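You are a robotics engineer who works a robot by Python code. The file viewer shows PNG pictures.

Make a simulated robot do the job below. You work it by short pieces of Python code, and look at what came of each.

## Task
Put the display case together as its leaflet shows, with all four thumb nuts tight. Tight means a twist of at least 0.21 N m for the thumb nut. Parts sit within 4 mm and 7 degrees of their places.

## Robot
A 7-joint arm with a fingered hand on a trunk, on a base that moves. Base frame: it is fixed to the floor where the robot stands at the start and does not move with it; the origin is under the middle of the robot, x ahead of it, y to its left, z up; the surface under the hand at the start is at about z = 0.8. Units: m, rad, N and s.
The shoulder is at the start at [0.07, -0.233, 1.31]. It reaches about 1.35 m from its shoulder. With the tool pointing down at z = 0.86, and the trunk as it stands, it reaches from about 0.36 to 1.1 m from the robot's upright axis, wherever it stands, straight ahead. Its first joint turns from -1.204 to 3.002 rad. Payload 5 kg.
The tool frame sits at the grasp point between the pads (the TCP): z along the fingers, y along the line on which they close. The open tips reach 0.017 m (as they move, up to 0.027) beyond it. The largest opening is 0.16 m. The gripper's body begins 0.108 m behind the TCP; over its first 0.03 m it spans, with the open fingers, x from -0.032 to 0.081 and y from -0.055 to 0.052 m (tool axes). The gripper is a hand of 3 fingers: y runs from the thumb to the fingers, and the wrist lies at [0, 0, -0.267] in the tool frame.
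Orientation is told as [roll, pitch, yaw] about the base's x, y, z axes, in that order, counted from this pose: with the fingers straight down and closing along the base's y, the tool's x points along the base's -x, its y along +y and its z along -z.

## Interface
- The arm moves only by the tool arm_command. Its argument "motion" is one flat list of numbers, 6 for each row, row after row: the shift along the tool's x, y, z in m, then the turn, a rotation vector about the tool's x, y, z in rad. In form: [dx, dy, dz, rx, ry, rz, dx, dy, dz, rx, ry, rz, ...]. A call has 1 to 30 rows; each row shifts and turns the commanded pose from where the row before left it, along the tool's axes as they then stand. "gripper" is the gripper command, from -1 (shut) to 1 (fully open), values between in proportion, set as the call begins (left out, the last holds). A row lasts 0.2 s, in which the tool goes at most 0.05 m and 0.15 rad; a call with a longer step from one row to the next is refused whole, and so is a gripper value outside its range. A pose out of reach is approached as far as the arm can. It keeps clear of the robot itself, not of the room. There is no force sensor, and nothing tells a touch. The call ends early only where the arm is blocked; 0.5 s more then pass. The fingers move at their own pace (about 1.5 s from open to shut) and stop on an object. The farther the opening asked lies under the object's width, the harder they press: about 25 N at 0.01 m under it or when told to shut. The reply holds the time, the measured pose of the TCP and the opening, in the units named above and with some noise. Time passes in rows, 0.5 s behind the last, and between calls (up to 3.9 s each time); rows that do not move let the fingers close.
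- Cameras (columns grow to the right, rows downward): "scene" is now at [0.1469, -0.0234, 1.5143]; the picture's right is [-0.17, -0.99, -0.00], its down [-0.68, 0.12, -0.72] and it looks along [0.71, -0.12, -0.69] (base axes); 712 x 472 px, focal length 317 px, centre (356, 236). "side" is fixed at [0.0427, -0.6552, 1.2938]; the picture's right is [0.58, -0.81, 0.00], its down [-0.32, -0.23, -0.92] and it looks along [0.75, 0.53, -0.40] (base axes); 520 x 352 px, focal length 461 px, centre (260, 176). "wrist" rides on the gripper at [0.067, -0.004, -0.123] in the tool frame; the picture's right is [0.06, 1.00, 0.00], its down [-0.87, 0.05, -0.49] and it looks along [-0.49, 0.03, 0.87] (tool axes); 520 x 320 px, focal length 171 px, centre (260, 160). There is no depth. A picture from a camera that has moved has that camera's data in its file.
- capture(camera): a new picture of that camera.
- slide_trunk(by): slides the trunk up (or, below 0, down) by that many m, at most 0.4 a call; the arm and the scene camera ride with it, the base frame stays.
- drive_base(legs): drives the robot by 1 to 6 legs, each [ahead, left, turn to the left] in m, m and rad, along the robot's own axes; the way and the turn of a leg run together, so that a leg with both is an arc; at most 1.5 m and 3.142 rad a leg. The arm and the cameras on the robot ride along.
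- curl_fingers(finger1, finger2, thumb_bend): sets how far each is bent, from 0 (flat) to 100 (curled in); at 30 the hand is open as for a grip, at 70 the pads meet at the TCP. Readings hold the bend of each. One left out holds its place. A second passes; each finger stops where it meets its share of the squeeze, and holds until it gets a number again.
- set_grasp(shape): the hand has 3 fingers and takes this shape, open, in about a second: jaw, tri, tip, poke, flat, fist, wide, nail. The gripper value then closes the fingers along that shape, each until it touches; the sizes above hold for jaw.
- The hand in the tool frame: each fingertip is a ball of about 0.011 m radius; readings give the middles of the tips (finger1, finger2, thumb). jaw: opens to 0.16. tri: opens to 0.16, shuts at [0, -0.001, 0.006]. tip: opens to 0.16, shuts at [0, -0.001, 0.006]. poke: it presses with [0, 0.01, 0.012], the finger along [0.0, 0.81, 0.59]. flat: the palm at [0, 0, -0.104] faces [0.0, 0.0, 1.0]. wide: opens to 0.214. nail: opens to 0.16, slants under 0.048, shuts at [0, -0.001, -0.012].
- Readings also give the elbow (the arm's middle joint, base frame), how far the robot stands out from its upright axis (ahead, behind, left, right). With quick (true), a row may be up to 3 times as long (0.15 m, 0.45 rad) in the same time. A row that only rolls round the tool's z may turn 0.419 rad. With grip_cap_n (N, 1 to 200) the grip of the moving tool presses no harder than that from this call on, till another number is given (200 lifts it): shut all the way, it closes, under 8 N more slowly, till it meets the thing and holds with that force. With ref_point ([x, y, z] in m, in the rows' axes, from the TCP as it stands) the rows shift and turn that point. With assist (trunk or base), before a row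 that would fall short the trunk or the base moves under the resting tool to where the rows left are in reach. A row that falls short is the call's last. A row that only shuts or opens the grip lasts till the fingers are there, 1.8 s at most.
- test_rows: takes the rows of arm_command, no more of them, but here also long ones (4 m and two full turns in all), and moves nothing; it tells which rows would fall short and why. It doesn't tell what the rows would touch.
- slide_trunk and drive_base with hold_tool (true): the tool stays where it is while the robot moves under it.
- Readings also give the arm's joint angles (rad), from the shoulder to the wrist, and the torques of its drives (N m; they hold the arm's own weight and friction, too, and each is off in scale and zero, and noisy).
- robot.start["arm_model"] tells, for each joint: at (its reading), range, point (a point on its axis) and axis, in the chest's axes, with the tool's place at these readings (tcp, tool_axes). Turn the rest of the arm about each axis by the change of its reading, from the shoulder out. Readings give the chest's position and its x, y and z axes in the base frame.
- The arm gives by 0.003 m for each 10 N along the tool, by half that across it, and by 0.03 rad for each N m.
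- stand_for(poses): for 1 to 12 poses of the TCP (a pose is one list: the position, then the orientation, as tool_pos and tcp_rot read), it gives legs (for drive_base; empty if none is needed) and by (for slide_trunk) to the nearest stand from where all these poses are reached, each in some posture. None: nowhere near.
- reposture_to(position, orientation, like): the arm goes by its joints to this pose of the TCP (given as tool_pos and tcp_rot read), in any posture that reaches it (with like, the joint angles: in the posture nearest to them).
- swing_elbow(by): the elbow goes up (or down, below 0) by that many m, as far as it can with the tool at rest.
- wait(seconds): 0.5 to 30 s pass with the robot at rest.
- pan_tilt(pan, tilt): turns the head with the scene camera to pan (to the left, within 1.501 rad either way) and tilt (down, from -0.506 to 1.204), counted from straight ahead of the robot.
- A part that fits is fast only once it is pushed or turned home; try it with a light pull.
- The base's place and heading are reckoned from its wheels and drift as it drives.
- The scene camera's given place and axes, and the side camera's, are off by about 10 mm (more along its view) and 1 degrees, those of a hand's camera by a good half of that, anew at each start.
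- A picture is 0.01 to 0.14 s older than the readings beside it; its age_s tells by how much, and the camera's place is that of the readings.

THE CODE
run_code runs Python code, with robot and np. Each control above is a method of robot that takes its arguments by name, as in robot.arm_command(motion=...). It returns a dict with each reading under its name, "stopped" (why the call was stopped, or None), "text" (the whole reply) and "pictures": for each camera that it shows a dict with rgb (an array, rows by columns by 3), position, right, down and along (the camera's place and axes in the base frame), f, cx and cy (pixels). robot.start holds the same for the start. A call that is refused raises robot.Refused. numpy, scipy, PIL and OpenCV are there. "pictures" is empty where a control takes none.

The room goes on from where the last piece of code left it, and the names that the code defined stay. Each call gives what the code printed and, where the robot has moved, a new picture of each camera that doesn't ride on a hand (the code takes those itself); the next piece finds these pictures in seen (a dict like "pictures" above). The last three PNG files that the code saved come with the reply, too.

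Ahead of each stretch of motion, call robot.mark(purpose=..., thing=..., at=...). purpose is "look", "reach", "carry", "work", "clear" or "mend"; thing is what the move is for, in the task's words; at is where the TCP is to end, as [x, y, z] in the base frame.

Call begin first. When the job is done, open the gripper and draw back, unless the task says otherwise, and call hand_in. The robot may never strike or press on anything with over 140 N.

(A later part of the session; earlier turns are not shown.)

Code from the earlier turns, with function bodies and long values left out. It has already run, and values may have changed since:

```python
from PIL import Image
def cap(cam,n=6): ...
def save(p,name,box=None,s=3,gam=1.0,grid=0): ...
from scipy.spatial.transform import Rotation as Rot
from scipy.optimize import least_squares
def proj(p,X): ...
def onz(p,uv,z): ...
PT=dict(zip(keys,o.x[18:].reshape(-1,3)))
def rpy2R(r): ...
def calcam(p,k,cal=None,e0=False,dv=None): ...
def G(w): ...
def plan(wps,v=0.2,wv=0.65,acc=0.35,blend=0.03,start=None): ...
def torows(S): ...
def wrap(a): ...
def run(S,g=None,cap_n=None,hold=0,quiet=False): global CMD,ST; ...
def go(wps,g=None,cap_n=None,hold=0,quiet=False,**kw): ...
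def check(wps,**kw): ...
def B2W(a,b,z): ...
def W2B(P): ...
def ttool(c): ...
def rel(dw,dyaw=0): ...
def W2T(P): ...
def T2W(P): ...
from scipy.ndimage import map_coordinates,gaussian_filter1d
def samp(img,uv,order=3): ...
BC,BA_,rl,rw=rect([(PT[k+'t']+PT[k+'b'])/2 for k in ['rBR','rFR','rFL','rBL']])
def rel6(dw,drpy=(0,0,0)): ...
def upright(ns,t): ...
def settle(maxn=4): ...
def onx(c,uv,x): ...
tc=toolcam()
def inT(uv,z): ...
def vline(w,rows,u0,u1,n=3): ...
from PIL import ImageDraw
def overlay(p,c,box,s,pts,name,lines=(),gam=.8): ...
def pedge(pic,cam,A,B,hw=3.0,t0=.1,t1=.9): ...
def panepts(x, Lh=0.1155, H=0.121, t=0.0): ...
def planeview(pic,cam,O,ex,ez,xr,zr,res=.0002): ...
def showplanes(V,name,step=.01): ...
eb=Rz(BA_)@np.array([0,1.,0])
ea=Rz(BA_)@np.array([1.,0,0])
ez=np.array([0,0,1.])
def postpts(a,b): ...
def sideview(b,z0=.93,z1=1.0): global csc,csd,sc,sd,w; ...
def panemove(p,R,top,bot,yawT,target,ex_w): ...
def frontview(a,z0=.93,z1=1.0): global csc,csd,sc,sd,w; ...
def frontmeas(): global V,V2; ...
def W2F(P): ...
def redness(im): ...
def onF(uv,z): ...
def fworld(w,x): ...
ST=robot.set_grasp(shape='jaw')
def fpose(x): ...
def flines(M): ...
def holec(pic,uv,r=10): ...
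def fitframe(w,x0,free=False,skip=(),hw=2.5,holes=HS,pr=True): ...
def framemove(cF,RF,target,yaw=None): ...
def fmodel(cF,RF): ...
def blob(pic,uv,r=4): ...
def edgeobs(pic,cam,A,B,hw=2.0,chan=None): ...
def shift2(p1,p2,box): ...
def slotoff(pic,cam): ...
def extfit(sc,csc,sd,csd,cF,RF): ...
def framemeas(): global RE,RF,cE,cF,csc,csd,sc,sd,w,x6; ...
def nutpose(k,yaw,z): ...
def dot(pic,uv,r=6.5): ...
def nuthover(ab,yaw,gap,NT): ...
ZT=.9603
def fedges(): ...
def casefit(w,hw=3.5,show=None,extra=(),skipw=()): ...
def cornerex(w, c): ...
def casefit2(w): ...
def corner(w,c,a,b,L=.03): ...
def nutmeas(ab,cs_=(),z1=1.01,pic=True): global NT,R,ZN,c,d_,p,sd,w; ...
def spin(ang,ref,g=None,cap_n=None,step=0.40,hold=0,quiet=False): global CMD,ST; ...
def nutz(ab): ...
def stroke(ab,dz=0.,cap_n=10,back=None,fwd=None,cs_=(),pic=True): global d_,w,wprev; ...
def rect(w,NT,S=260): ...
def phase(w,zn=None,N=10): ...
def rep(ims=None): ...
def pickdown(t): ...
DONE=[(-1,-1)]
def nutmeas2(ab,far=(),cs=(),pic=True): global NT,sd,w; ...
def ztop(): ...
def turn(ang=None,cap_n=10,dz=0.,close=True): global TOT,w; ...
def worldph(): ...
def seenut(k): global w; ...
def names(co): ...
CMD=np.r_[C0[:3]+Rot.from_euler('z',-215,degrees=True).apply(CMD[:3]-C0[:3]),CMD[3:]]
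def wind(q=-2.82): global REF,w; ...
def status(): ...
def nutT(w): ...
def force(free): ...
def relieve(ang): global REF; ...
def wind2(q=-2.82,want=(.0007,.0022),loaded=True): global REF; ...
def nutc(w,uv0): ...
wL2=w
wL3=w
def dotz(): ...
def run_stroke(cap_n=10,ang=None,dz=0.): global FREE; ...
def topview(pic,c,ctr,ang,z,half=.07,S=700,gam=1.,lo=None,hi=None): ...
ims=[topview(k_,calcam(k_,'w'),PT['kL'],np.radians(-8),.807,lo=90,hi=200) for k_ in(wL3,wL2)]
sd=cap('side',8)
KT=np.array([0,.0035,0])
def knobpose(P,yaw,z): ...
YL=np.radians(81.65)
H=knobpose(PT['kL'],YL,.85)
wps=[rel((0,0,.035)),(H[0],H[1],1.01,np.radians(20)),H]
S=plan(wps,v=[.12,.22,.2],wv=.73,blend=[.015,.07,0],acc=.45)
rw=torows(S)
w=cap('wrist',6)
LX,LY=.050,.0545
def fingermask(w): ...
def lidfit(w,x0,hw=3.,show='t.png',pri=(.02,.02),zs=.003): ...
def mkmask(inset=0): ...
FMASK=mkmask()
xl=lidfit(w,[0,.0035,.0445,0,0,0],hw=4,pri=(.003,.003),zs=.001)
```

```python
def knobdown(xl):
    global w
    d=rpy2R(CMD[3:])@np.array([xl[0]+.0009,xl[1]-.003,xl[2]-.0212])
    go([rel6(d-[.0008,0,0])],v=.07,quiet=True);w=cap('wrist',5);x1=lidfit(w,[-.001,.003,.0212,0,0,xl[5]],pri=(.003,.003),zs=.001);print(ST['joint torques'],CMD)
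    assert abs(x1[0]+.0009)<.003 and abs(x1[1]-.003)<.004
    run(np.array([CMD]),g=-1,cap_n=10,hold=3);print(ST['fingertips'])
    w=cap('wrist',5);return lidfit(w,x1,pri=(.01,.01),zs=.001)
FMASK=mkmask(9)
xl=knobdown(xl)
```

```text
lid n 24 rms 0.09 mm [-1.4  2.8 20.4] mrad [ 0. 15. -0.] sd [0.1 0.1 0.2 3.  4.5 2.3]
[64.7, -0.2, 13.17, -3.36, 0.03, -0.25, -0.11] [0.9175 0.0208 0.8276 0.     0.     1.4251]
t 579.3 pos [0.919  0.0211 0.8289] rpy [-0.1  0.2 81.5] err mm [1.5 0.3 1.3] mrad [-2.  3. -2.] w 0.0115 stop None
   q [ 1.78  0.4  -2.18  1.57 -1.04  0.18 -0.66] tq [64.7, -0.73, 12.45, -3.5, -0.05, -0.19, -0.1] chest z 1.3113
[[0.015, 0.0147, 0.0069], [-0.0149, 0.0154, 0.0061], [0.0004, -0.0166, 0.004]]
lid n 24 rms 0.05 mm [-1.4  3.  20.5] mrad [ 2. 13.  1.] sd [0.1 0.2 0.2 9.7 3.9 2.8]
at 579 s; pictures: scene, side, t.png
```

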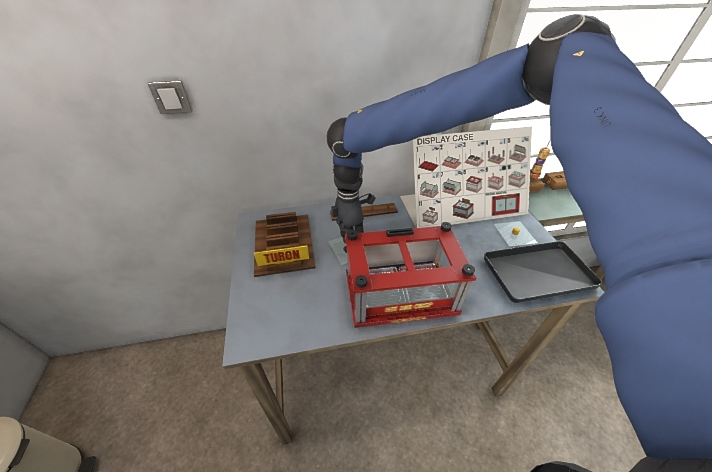

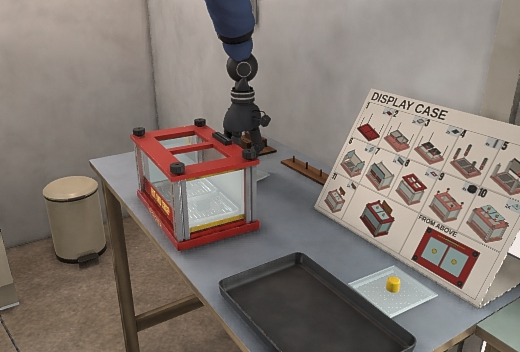

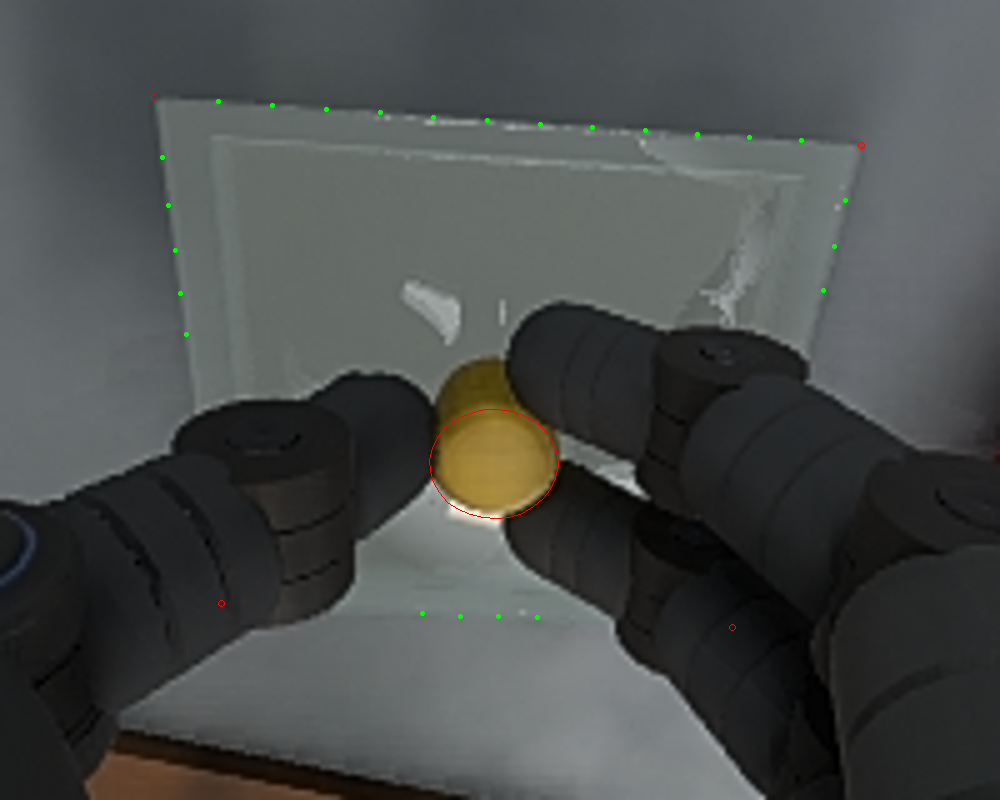

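```python
xl0=xl.copy()
def lidhover(sb,xl,gap=.006):
    yaw=BA_+np.pi/2+xl[5];P=B2W(0,sb*.05455,ZT+gap+.0075)
    return np.r_[P-rpy2R([0,0,yaw])@(xl[:3]+[.0009,0,0])-[.004,-.002,.0015],0,0,yaw]
Hh=lidhover(1,xl);print(Hh)
wps=[rel((.005,0,1.03-CMD[2]),-.05),np.r_[Hh[:2],1.028,Hh[3:]],Hh]
check(wps)
S=plan(wps,v=[.16,.18,.08],blend=[.035,.025,0],acc=.3);print(np.array([np.r_[W2B(s[:3]),np.degrees(s[5])] for s in S]).round(3))
robot.mark(purpose='carry',thing='left lid',at=[float(x) for x in np.r_[Hh[:2],.983]])
run(S)
w=cap('wrist',6);save(w,'w.png',None,2,.8)
sd=cap('side',6);save(sd,'sd.png',(125,100,275,190),7,.9)
```

```text
[0.7175 0.0424 0.9928 0.     0.     1.1293]
14 rows; every row is in reach
[[ 0.188  0.12   0.828 81.65 ]
 [ 0.189  0.12   0.834 81.56 ]
 [ 0.189  0.12   0.851 81.314]
 [ 0.19   0.121  0.879 80.917]
 [ 0.19   0.121  0.91  80.481]
 [ 0.191  0.121  0.941 80.045]
 [ 0.192  0.122  0.972 79.609]
 [ 0.192  0.122  1.003 79.141]
 [ 0.175  0.116  1.027 77.53 ]
 [ 0.143  0.105  1.029 75.157]
 [ 0.11   0.093  1.029 72.79 ]
 [ 0.078  0.082  1.029 70.423]
 [ 0.045  0.07   1.028 68.056]
 [ 0.014  0.059  1.028 65.797]
 [-0.001  0.054  1.014 64.722]
 [-0.001  0.054  0.999 64.705]
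 [-0.001  0.054  0.993 64.705]]
t 583.6 pos [0.7189 0.0424 0.9937] rpy [ 0.1 -0.1 64.6] err mm [1.4 0.  0.9] mrad [ 1. -2. -1.] w 0.0105 stop None
   q [ 2.02  0.69 -2.06  2.14 -1.22  0.18 -0.12] tq [50.65, -6.23, 12.47, -3.42, -0.14, -0.26, 0.03] chest z 1.3092
at 584 s; pictures: scene, side, w.png, sd.png
```

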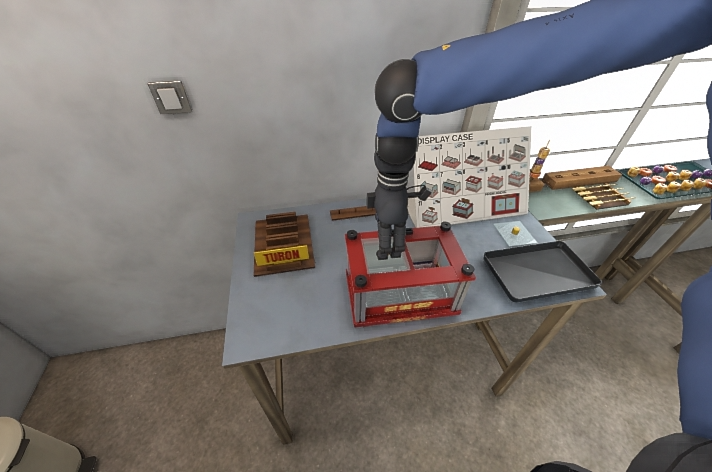

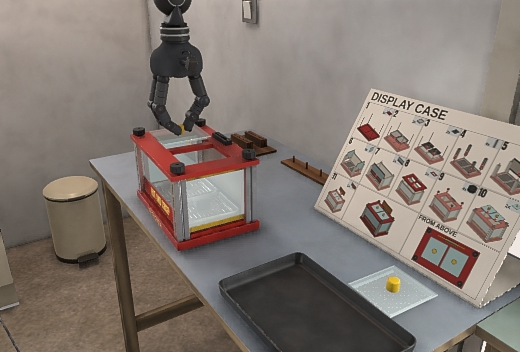

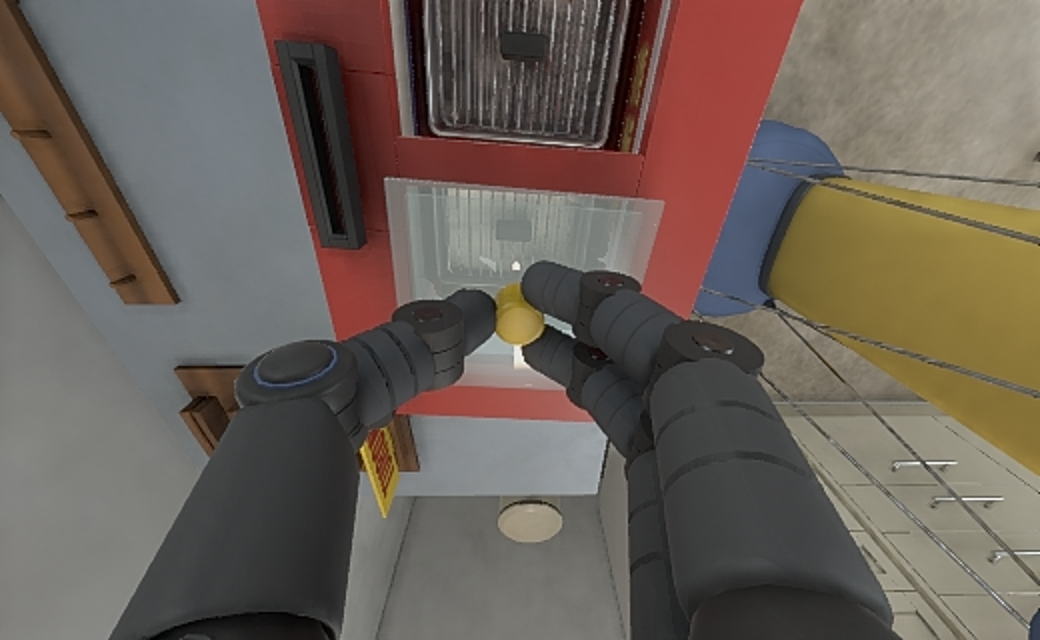

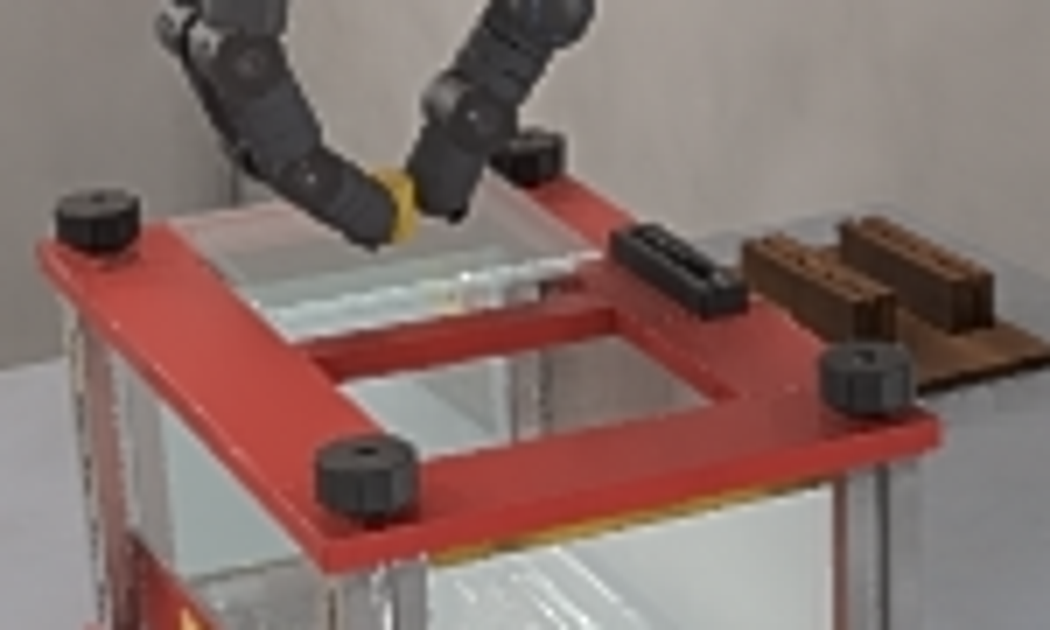

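```python
def lidmeas(sb,xl,skipw=None):
    global w,sd
    w=cap('wrist',6);x=lidfit(w,xl,pri=(.1,.1),zs=.002);c,p,R=casefit(w,skipw=(sb,) if skipw is None else skipw,show='w.png')
    Rl=R@Rot.from_rotvec(x[3:]-[0,.013,0]).as_matrix();ctr=p+R@x[:3];nrm=-Rl[:,2];cb=W2B(ctr-nrm*.0075)
    ey=Rl[:,1];yerr=wrap(np.arctan2(-ey[1],-ey[0])-BA_)
    print('lip centre',((cb-[0,sb*.05455,ZT])*1e3).round(1),'tilt a,b mrad',round(nrm@ea*1e3),round(nrm@eb*1e3),'yaw mrad',round(yerr*1e3))
    sd=cap('side',6);save(sd,'sd.png',(125,100,275,190),7,.9)
    return x,cb-[0,sb*.05455,ZT],nrm,yerr,ctr-nrm*.0075-p
ZPRI=None
xl,e3,nrm,yerr,arm=lidmeas(1,xl)
```

```text
lid n 24 rms 0.01 mm [-1.4  3.2 19.7] mrad [22.  3. 21.] sd [ 0.1  0.5  0.2 28.   4.5  4.9]
casefit n 20 rms 0.09 shift [ 0.  -1.3  0.6] rot [ 1.1  0.1 -1.2] sd [0.6 0.7 0.4] tool [  0.7  53.1 994. ] real-cmd [ 1.5 -1.9  1.2]
lip centre [-2.4  0.   6.5] tilt a,b mrad -20 -10 yaw mrad -20
at 584 s; pictures: t.png, w.png, sd.png
```

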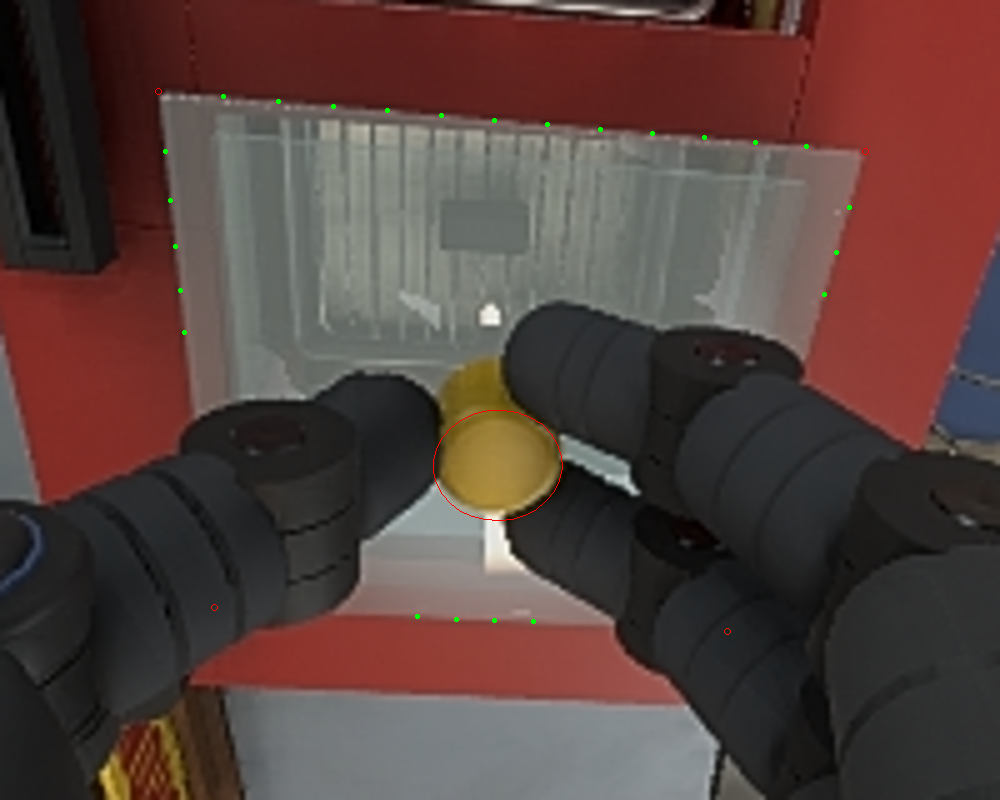

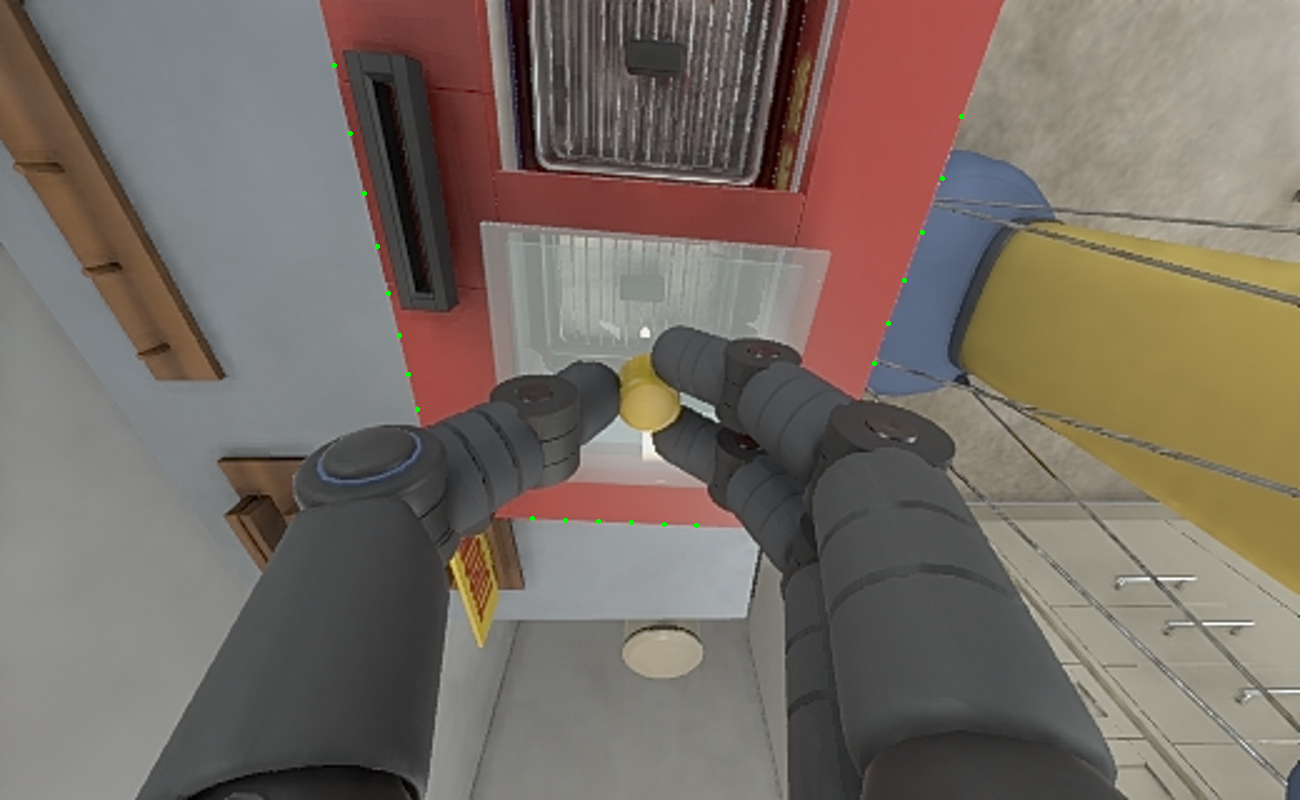

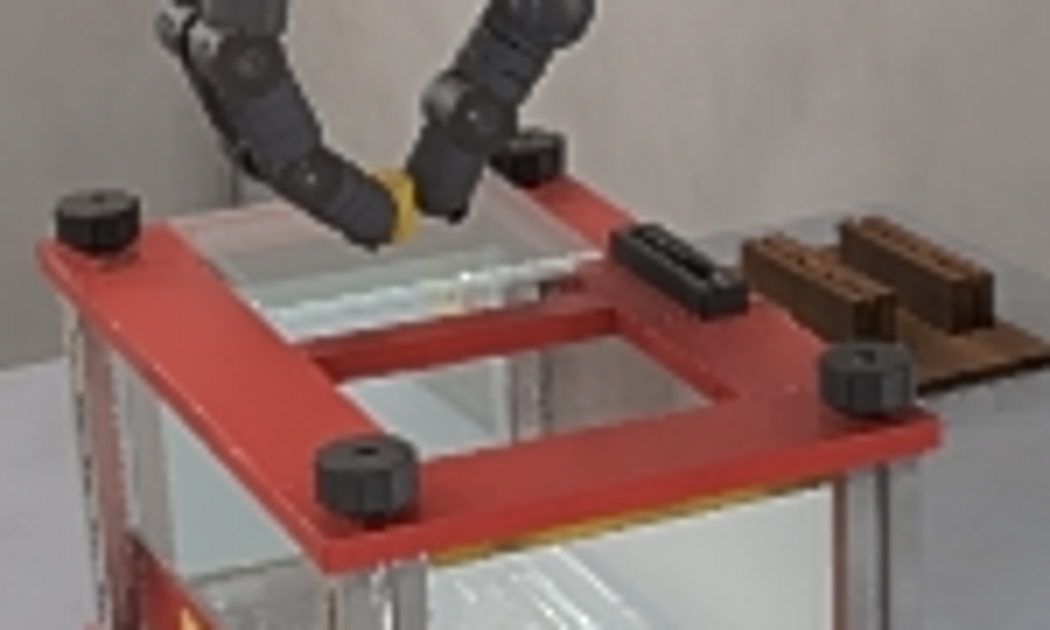

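```python
def lidmove(e3,yerr,arm,zlip,k=1.):
    d=-(ea*e3[0]+eb*e3[1])*k+ez*(zlip-e3[2]);a=np.r_[arm[:2],0];d=d+a-Rot.from_euler('z',-yerr).apply(a)
    return rel(d,-yerr)
def lidside(sb):
    csd_=calcam(sd,'sd');showplanes([planeview(sd,csd_,B2W(0,sb*.05455-.05,0),ea,ez,(-.08,.08),(.95,.99),.00015)],'s.png')
go([lidmove(e3,yerr,arm,.002,.9)],v=.03)
xl,e3,nrm,yerr,arm=lidmeas(1,xl);lidside(1)
```

```text
t 584.3 pos [0.7216 0.0406 0.9893] rpy [ 0.2 -0.2 65.7] err mm [ 2.1 -0.9  0.9] mrad [ 4. -4. -3.] w 0.0105 stop None
   q [ 2.02  0.68 -2.07  2.14 -1.22  0.18 -0.15] tq [50.57, -5.84, 12.4, -3.15, 0.09, -0.15, 0.06] chest z 1.3092
lid n 24 rms 0.01 mm [-1.4  3.3 19.7] mrad [24.  3. 21.] sd [ 0.1  0.5  0.2 28.1  4.5  4.9]
casefit n 20 rms 0.06 shift [ 1.1 -1.5  0.8] rot [ 1.2  0.  -1.5] sd [0.6 0.7 0.4] tool [  4.2  53.2 989.9] real-cmd [ 2.8 -2.3  1.5]
lip centre [1.  0.1 2.4] tilt a,b mrad -22 -11 yaw mrad -3
at 584 s; pictures: scene, side, w.png, sd.png, s.png
```

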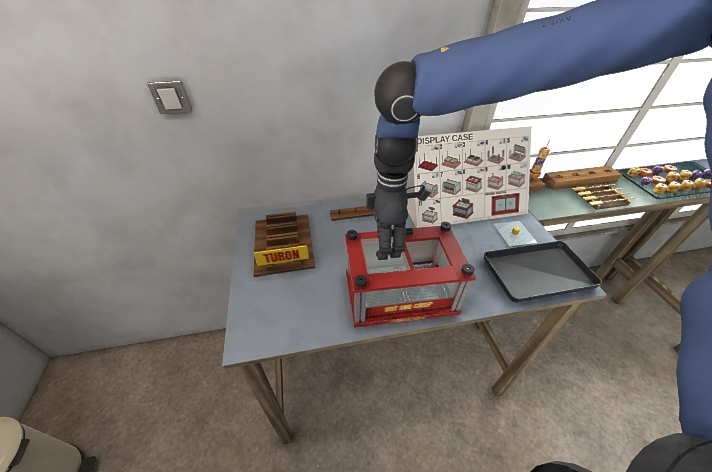

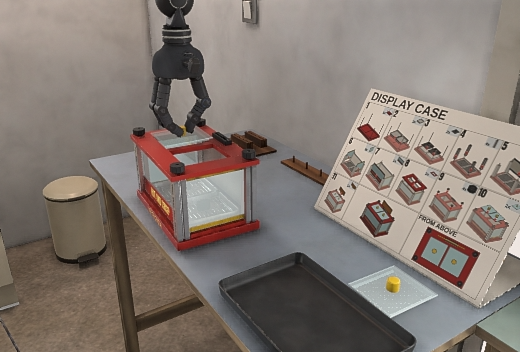

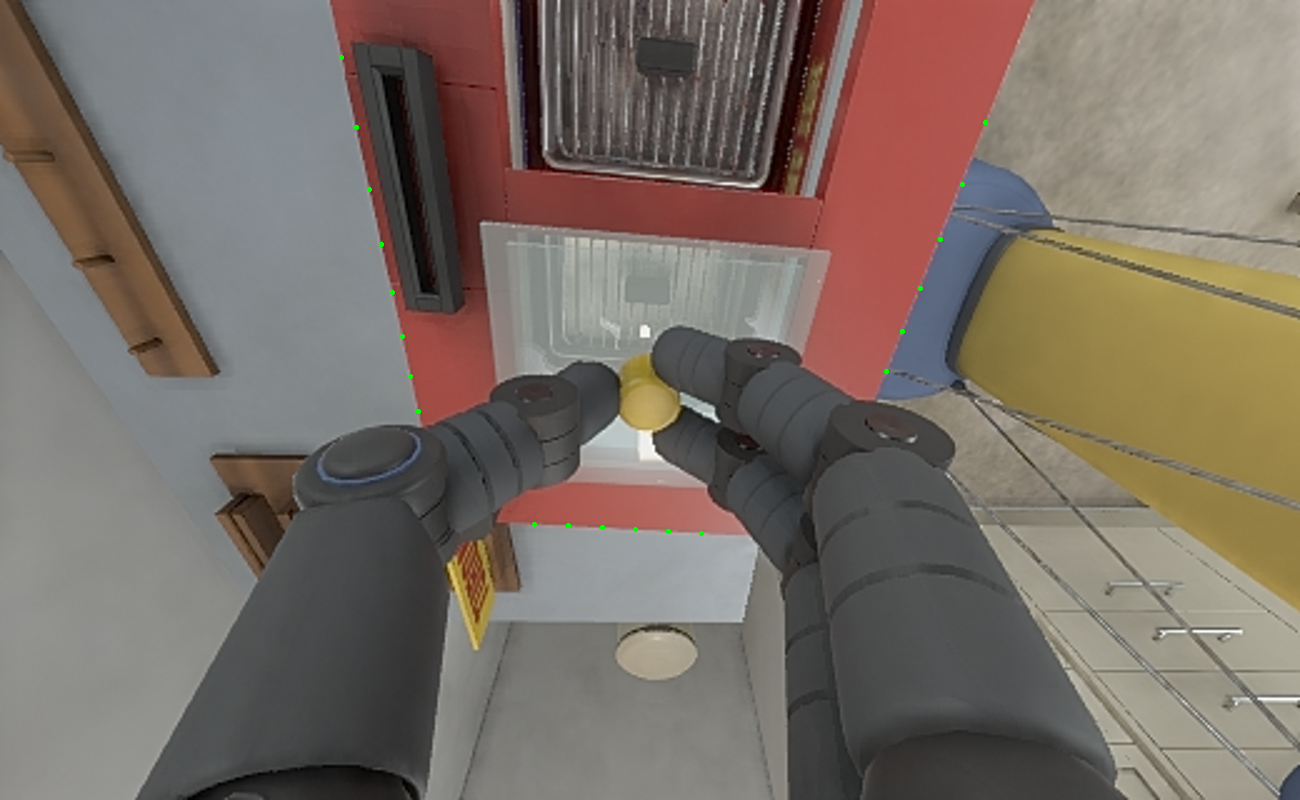

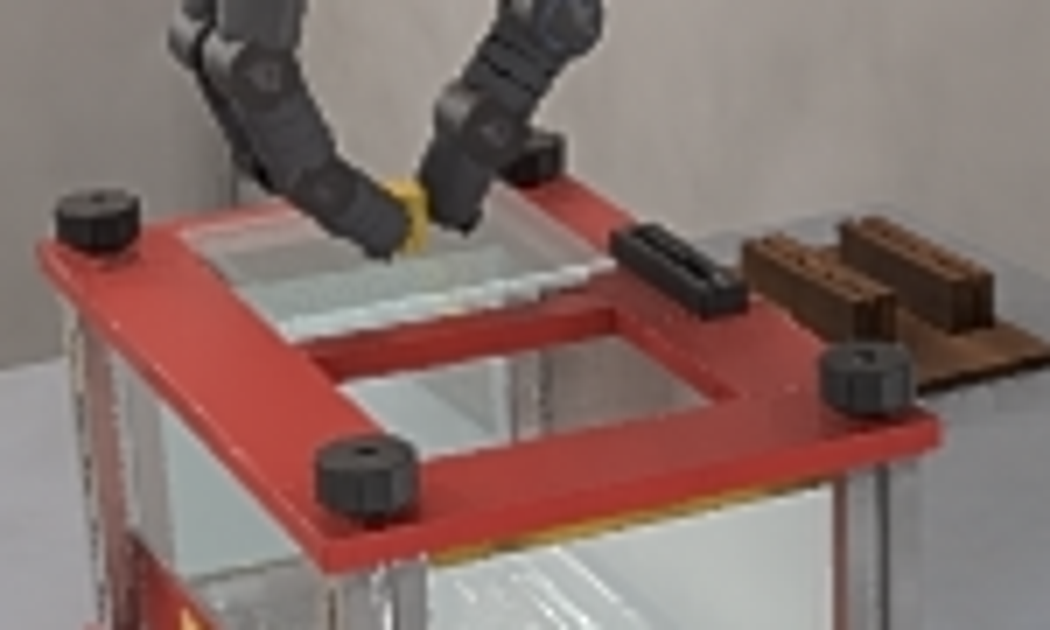

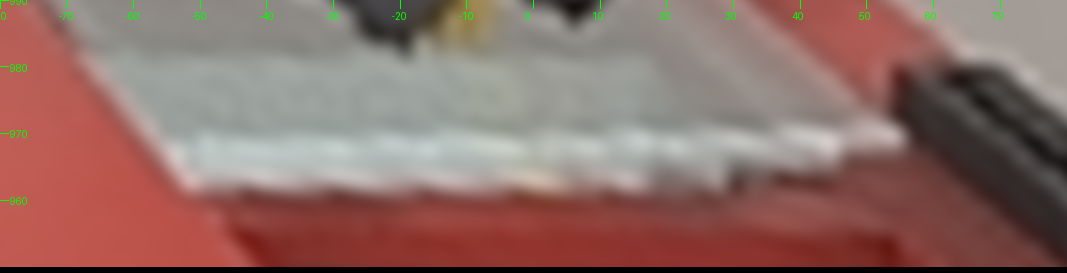

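```python
FREE=np.array(ST['joint torques'])
go([lidmove(e3,yerr,arm,-.0046,.6)],v=.015)
xl,e3,nrm,yerr,arm=lidmeas(1,xl);lidside(1);print(force(FREE))
```

```text
t 585.3 pos [0.7217 0.0414 0.9843] rpy [ 0.2 -0.2 65.7] err mm [ 2.8 -0.3  2.9] mrad [ 4. -4. -6.] w 0.0091 stop None
   q [ 2.01  0.68 -2.08  2.14 -1.21  0.17 -0.15] tq [48.93, -5.22, 11.89, -3.82, -0.32, -0.23, 0.03] chest z 1.3094
lid n 23 rms 0.02 mm [-1.   3.9 20.4] mrad [ 0.  8. 28.] sd [ 0.1  0.5  0.2 29.3  4.5  5. ]
casefit n 18 rms 0.06 shift [ 1.  -2.2  1.2] rot [ 1.1 -0.1 -1. ] sd [0.6 0.7 0.4] tool [  3.6  53.6 984.4] real-cmd [ 3.  -1.9  3. ]
lip centre [-0.4  0.1 -3.9] tilt a,b mrad 1 -8 yaw mrad -10
[-0.1785 -1.2133 -1.2845]
at 585 s; pictures: scene, side, w.png, sd.png, s.png
```

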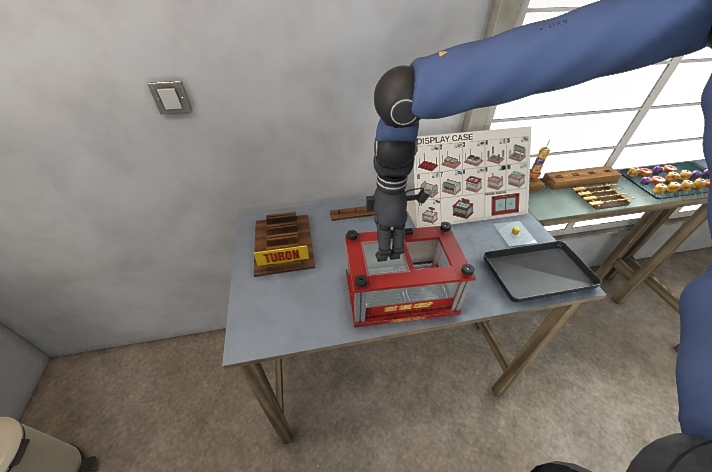

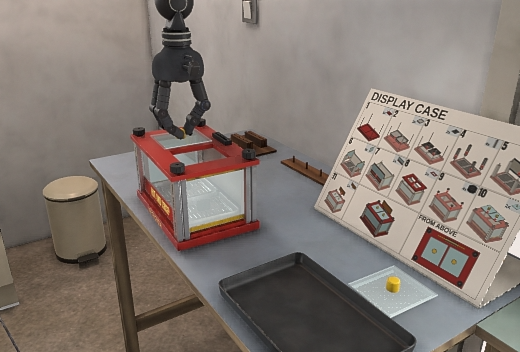

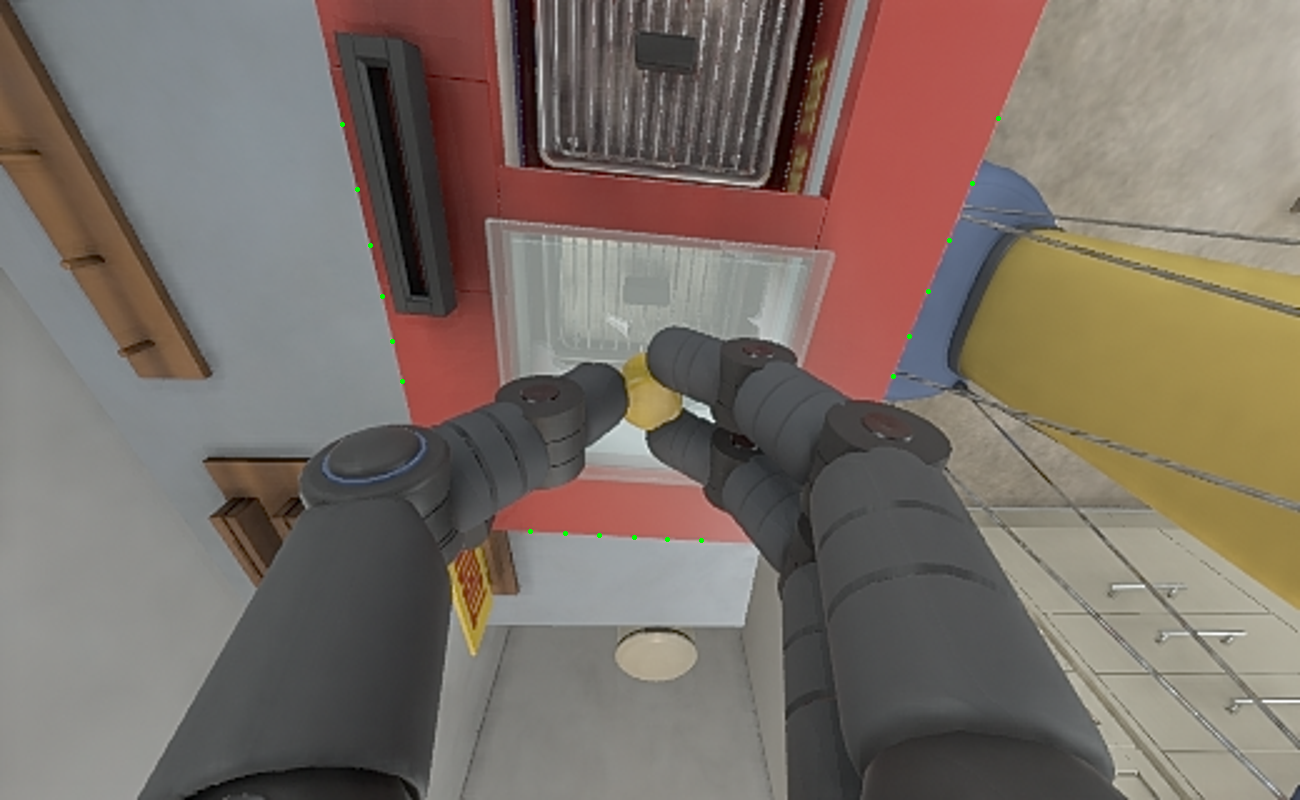

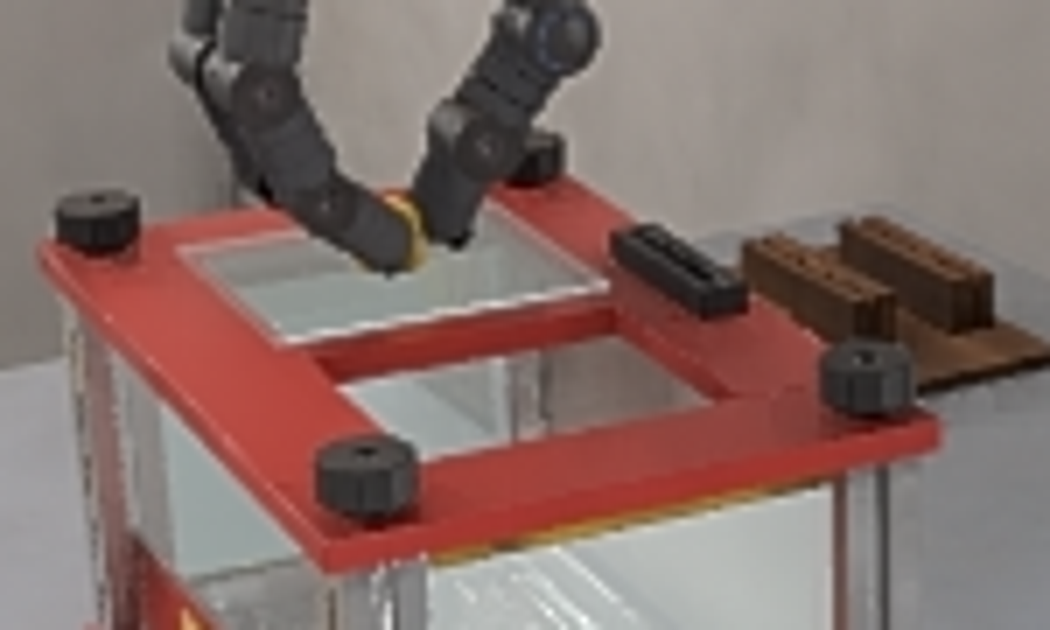

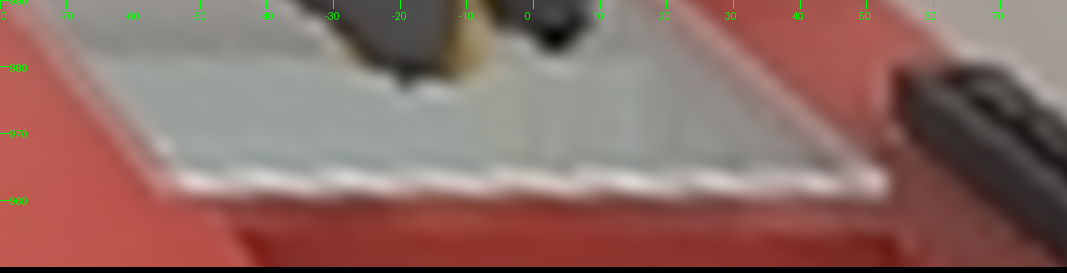

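```python
wH=w
robot.mark(purpose='clear',thing='left lid',at=[float(CMD[0]),float(CMD[1]),1.03])
run(np.array([CMD,rel6((0,0,.0015))]),g=G(.034),hold=3,quiet=True);print(ST['fingertips'])
csd_=calcam(sd,'sd');cs4=np.array([onz(csd_,np.array([335+u/9,250+v/9]),.807) for u,v in((121,301),(531,138),(926,402),(497,600))]);print(cs4,cs4.mean(0),[np.degrees(np.arctan2(*(cs4[j]-cs4[i])[1::-1])).round(1) for i,j in((0,1),(3,2),(3,0),(2,1))],[np.linalg.norm(cs4[j]-cs4[i]).round(4) for i,j in((0,1),(3,2),(3,0),(2,1))])
```

```text
[[0.0147, 0.0273, 0.0056], [-0.0151, 0.0284, 0.0057], [0.0001, -0.0278, 0.0043]]
[[ 0.645  -0.4131  0.807 ]
 [ 0.7439 -0.4583  0.807 ]
 [ 0.7032 -0.5488  0.807 ]
 [ 0.6044 -0.5032  0.807 ]] [ 0.6741 -0.4809  0.807 ] [np.float64(-24.6), np.float64(-24.8), np.float64(65.7), np.float64(65.8)] [np.float64(0.1087), np.float64(0.1088), np.float64(0.0988), np.float64(0.0992)]
at 586 s; pictures: scene, side
```

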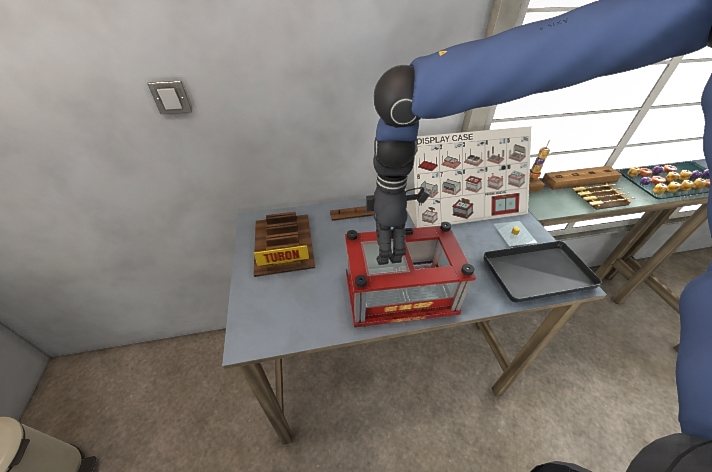

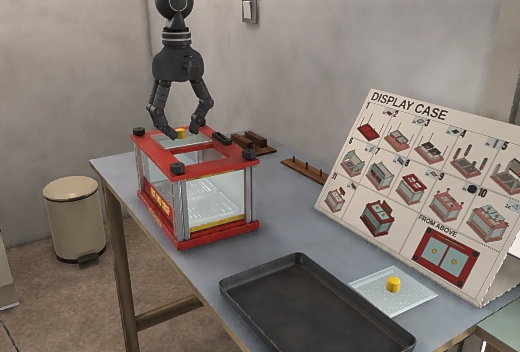

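```python
PT['kR']=np.array([.6738,-.481,.8266]);H=knobpose(PT['kR'],np.radians(65.5),.85)
via=T2W(np.array([.74,0.,1.025]))
wps=[rel((0,0,1.025-CMD[2])),(*via,H[5]),np.r_[H[:2],.92,H[3:]],H]
check(wps)
S=plan(wps,v=[.14,.24,.24,.14],blend=[.02,.1,.05,0],acc=.4);rw=torows(S);print(len(rw),np.linalg.norm(rw[:,:3],axis=1).max())
robot.mark(purpose='reach',thing='right lid',at=[float(x) for x in np.r_[H[:2],.828]])
run(S)
w=cap('wrist',6);save(w,'w.png',None,2,.8);FMASK=mkmask()
xl=lidfit(w,[0,.0035,.044,0,0,0],hw=5,pri=(.003,.003),zs=.001)
sd=cap('side',6);save(sd,'sd.png',(125,100,275,190),7,.9)
```

```text
19 rows; every row is in reach
17 0.04695476298231736
t 590.3 pos [ 0.6763 -0.481   0.8507] rpy [ 0.  -0.1 65.6] err mm [0.8 1.5 0.7] mrad [ 0. -1.  2.] w 0.0336 stop None
   q [ 1.81  1.   -2.23  1.26 -1.17  0.25 -1.27] tq [51.78, -8.85, 12.15, -4.21, 0.11, -0.32, -0.08] chest z 1.3101
lid n 26 rms 0.06 mm [ 1.6  4.5 41.9] mrad [-0.  4. -0.] sd [0.1 0.1 0.2 3.  4.1 2.5]
at 590 s; pictures: scene, side, w.png, t.png, sd.png
```

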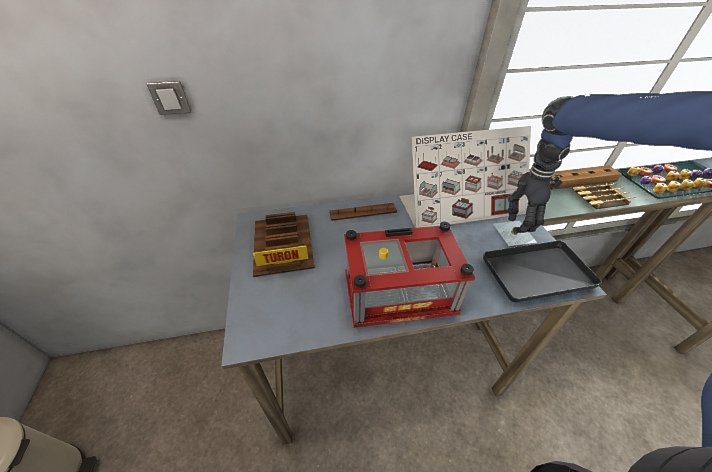

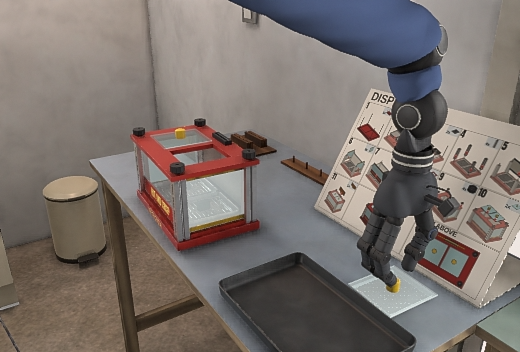

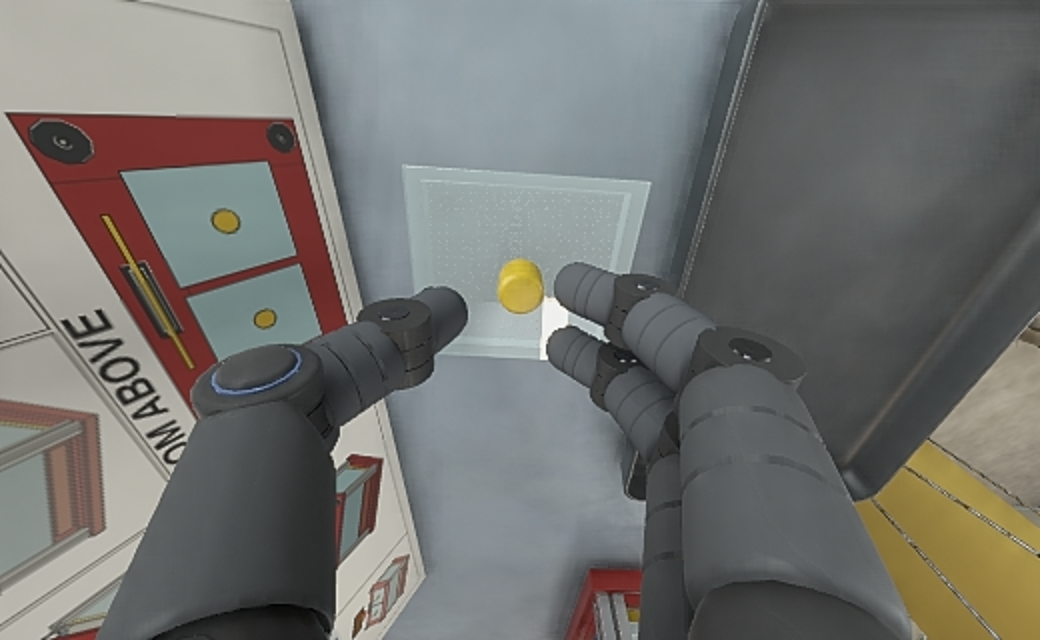

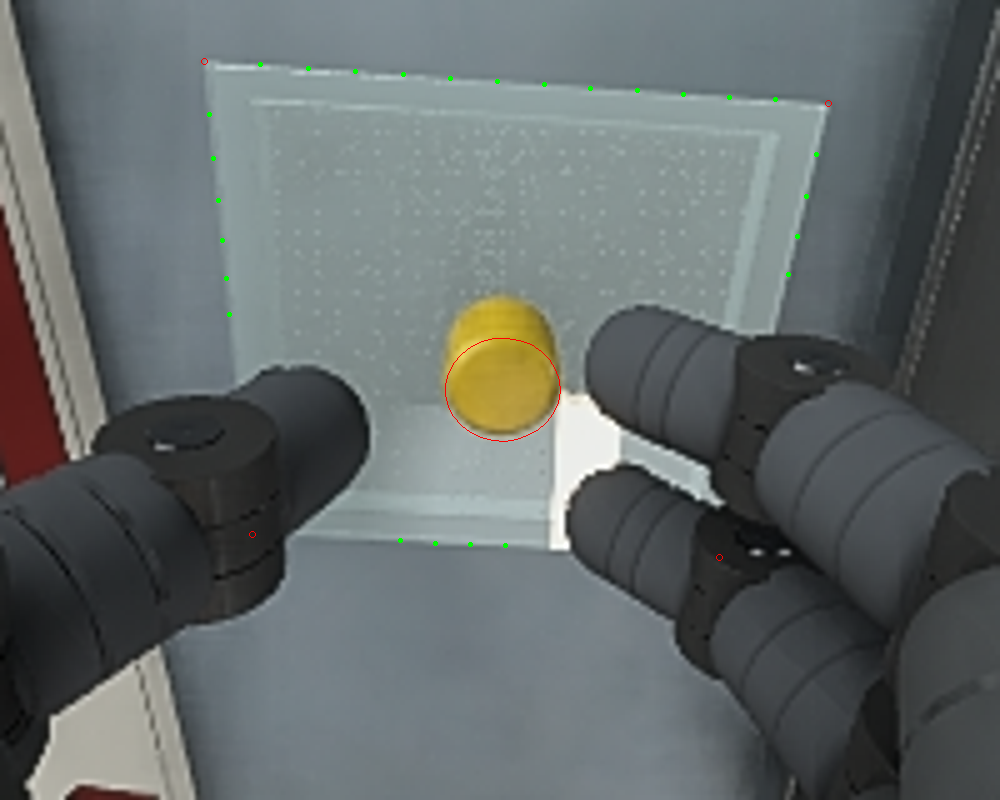

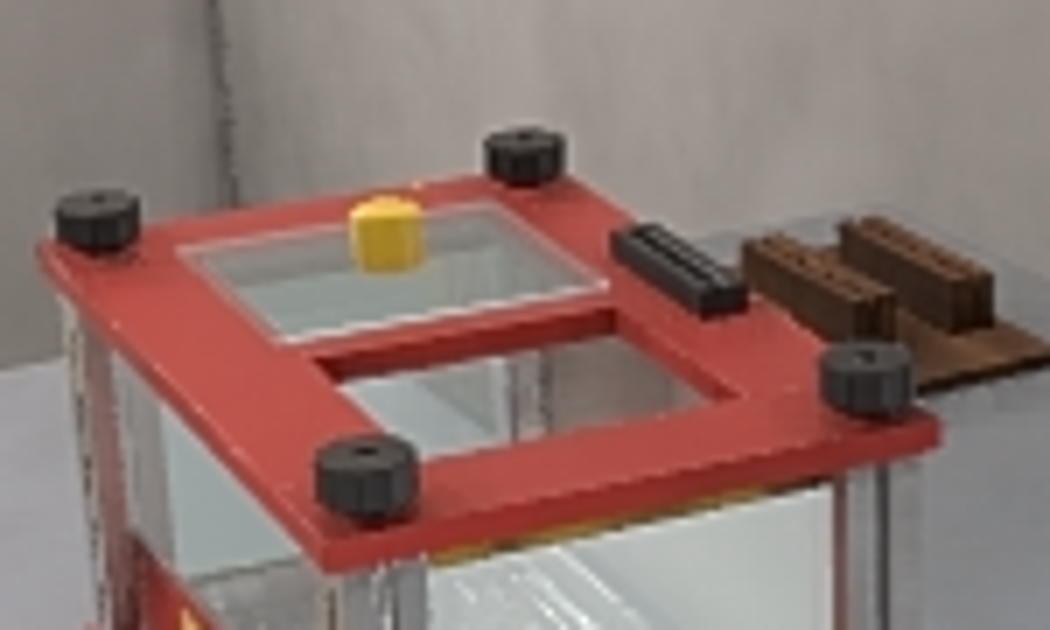

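```python
wLeaf=w;FMASK=mkmask(9)
xl=knobdown(xl-[.0004,0,0,0,0,0])
```

```text
lid n 24 rms 0.05 mm [-0.9  3.6 22.2] mrad [-0.  5. -1.] sd [0.1 0.1 0.2 3.  3.9 2.3]
[52.39, -6.27, 11.78, -3.5, 0.07, -0.17, -0.01] [ 0.6725 -0.4838  0.8293  0.      0.      1.1432]
t 593.9 pos [ 0.6729 -0.4847  0.8312] rpy [ 0.  -0.1 65.6] err mm [ 0.4 -0.9  1.9] mrad [ 0. -1.  2.] w 0.0096 stop None
   q [ 1.75  1.   -2.17  1.24 -1.17  0.22 -1.29] tq [52.07, -7.08, 12.59, -3.42, -0.21, -0.25, 0.02] chest z 1.3096
[[0.015, 0.0136, 0.0058], [-0.0145, 0.0163, 0.0071], [0.0004, -0.0162, 0.0057]]
lid n 24 rms 0.01 mm [-1.6  3.  21.7] mrad [ 0. 17. 18.] sd [0.1 0.2 0.2 9.5 3.7 2.7]
at 594 s; pictures: scene, side, t.png
```

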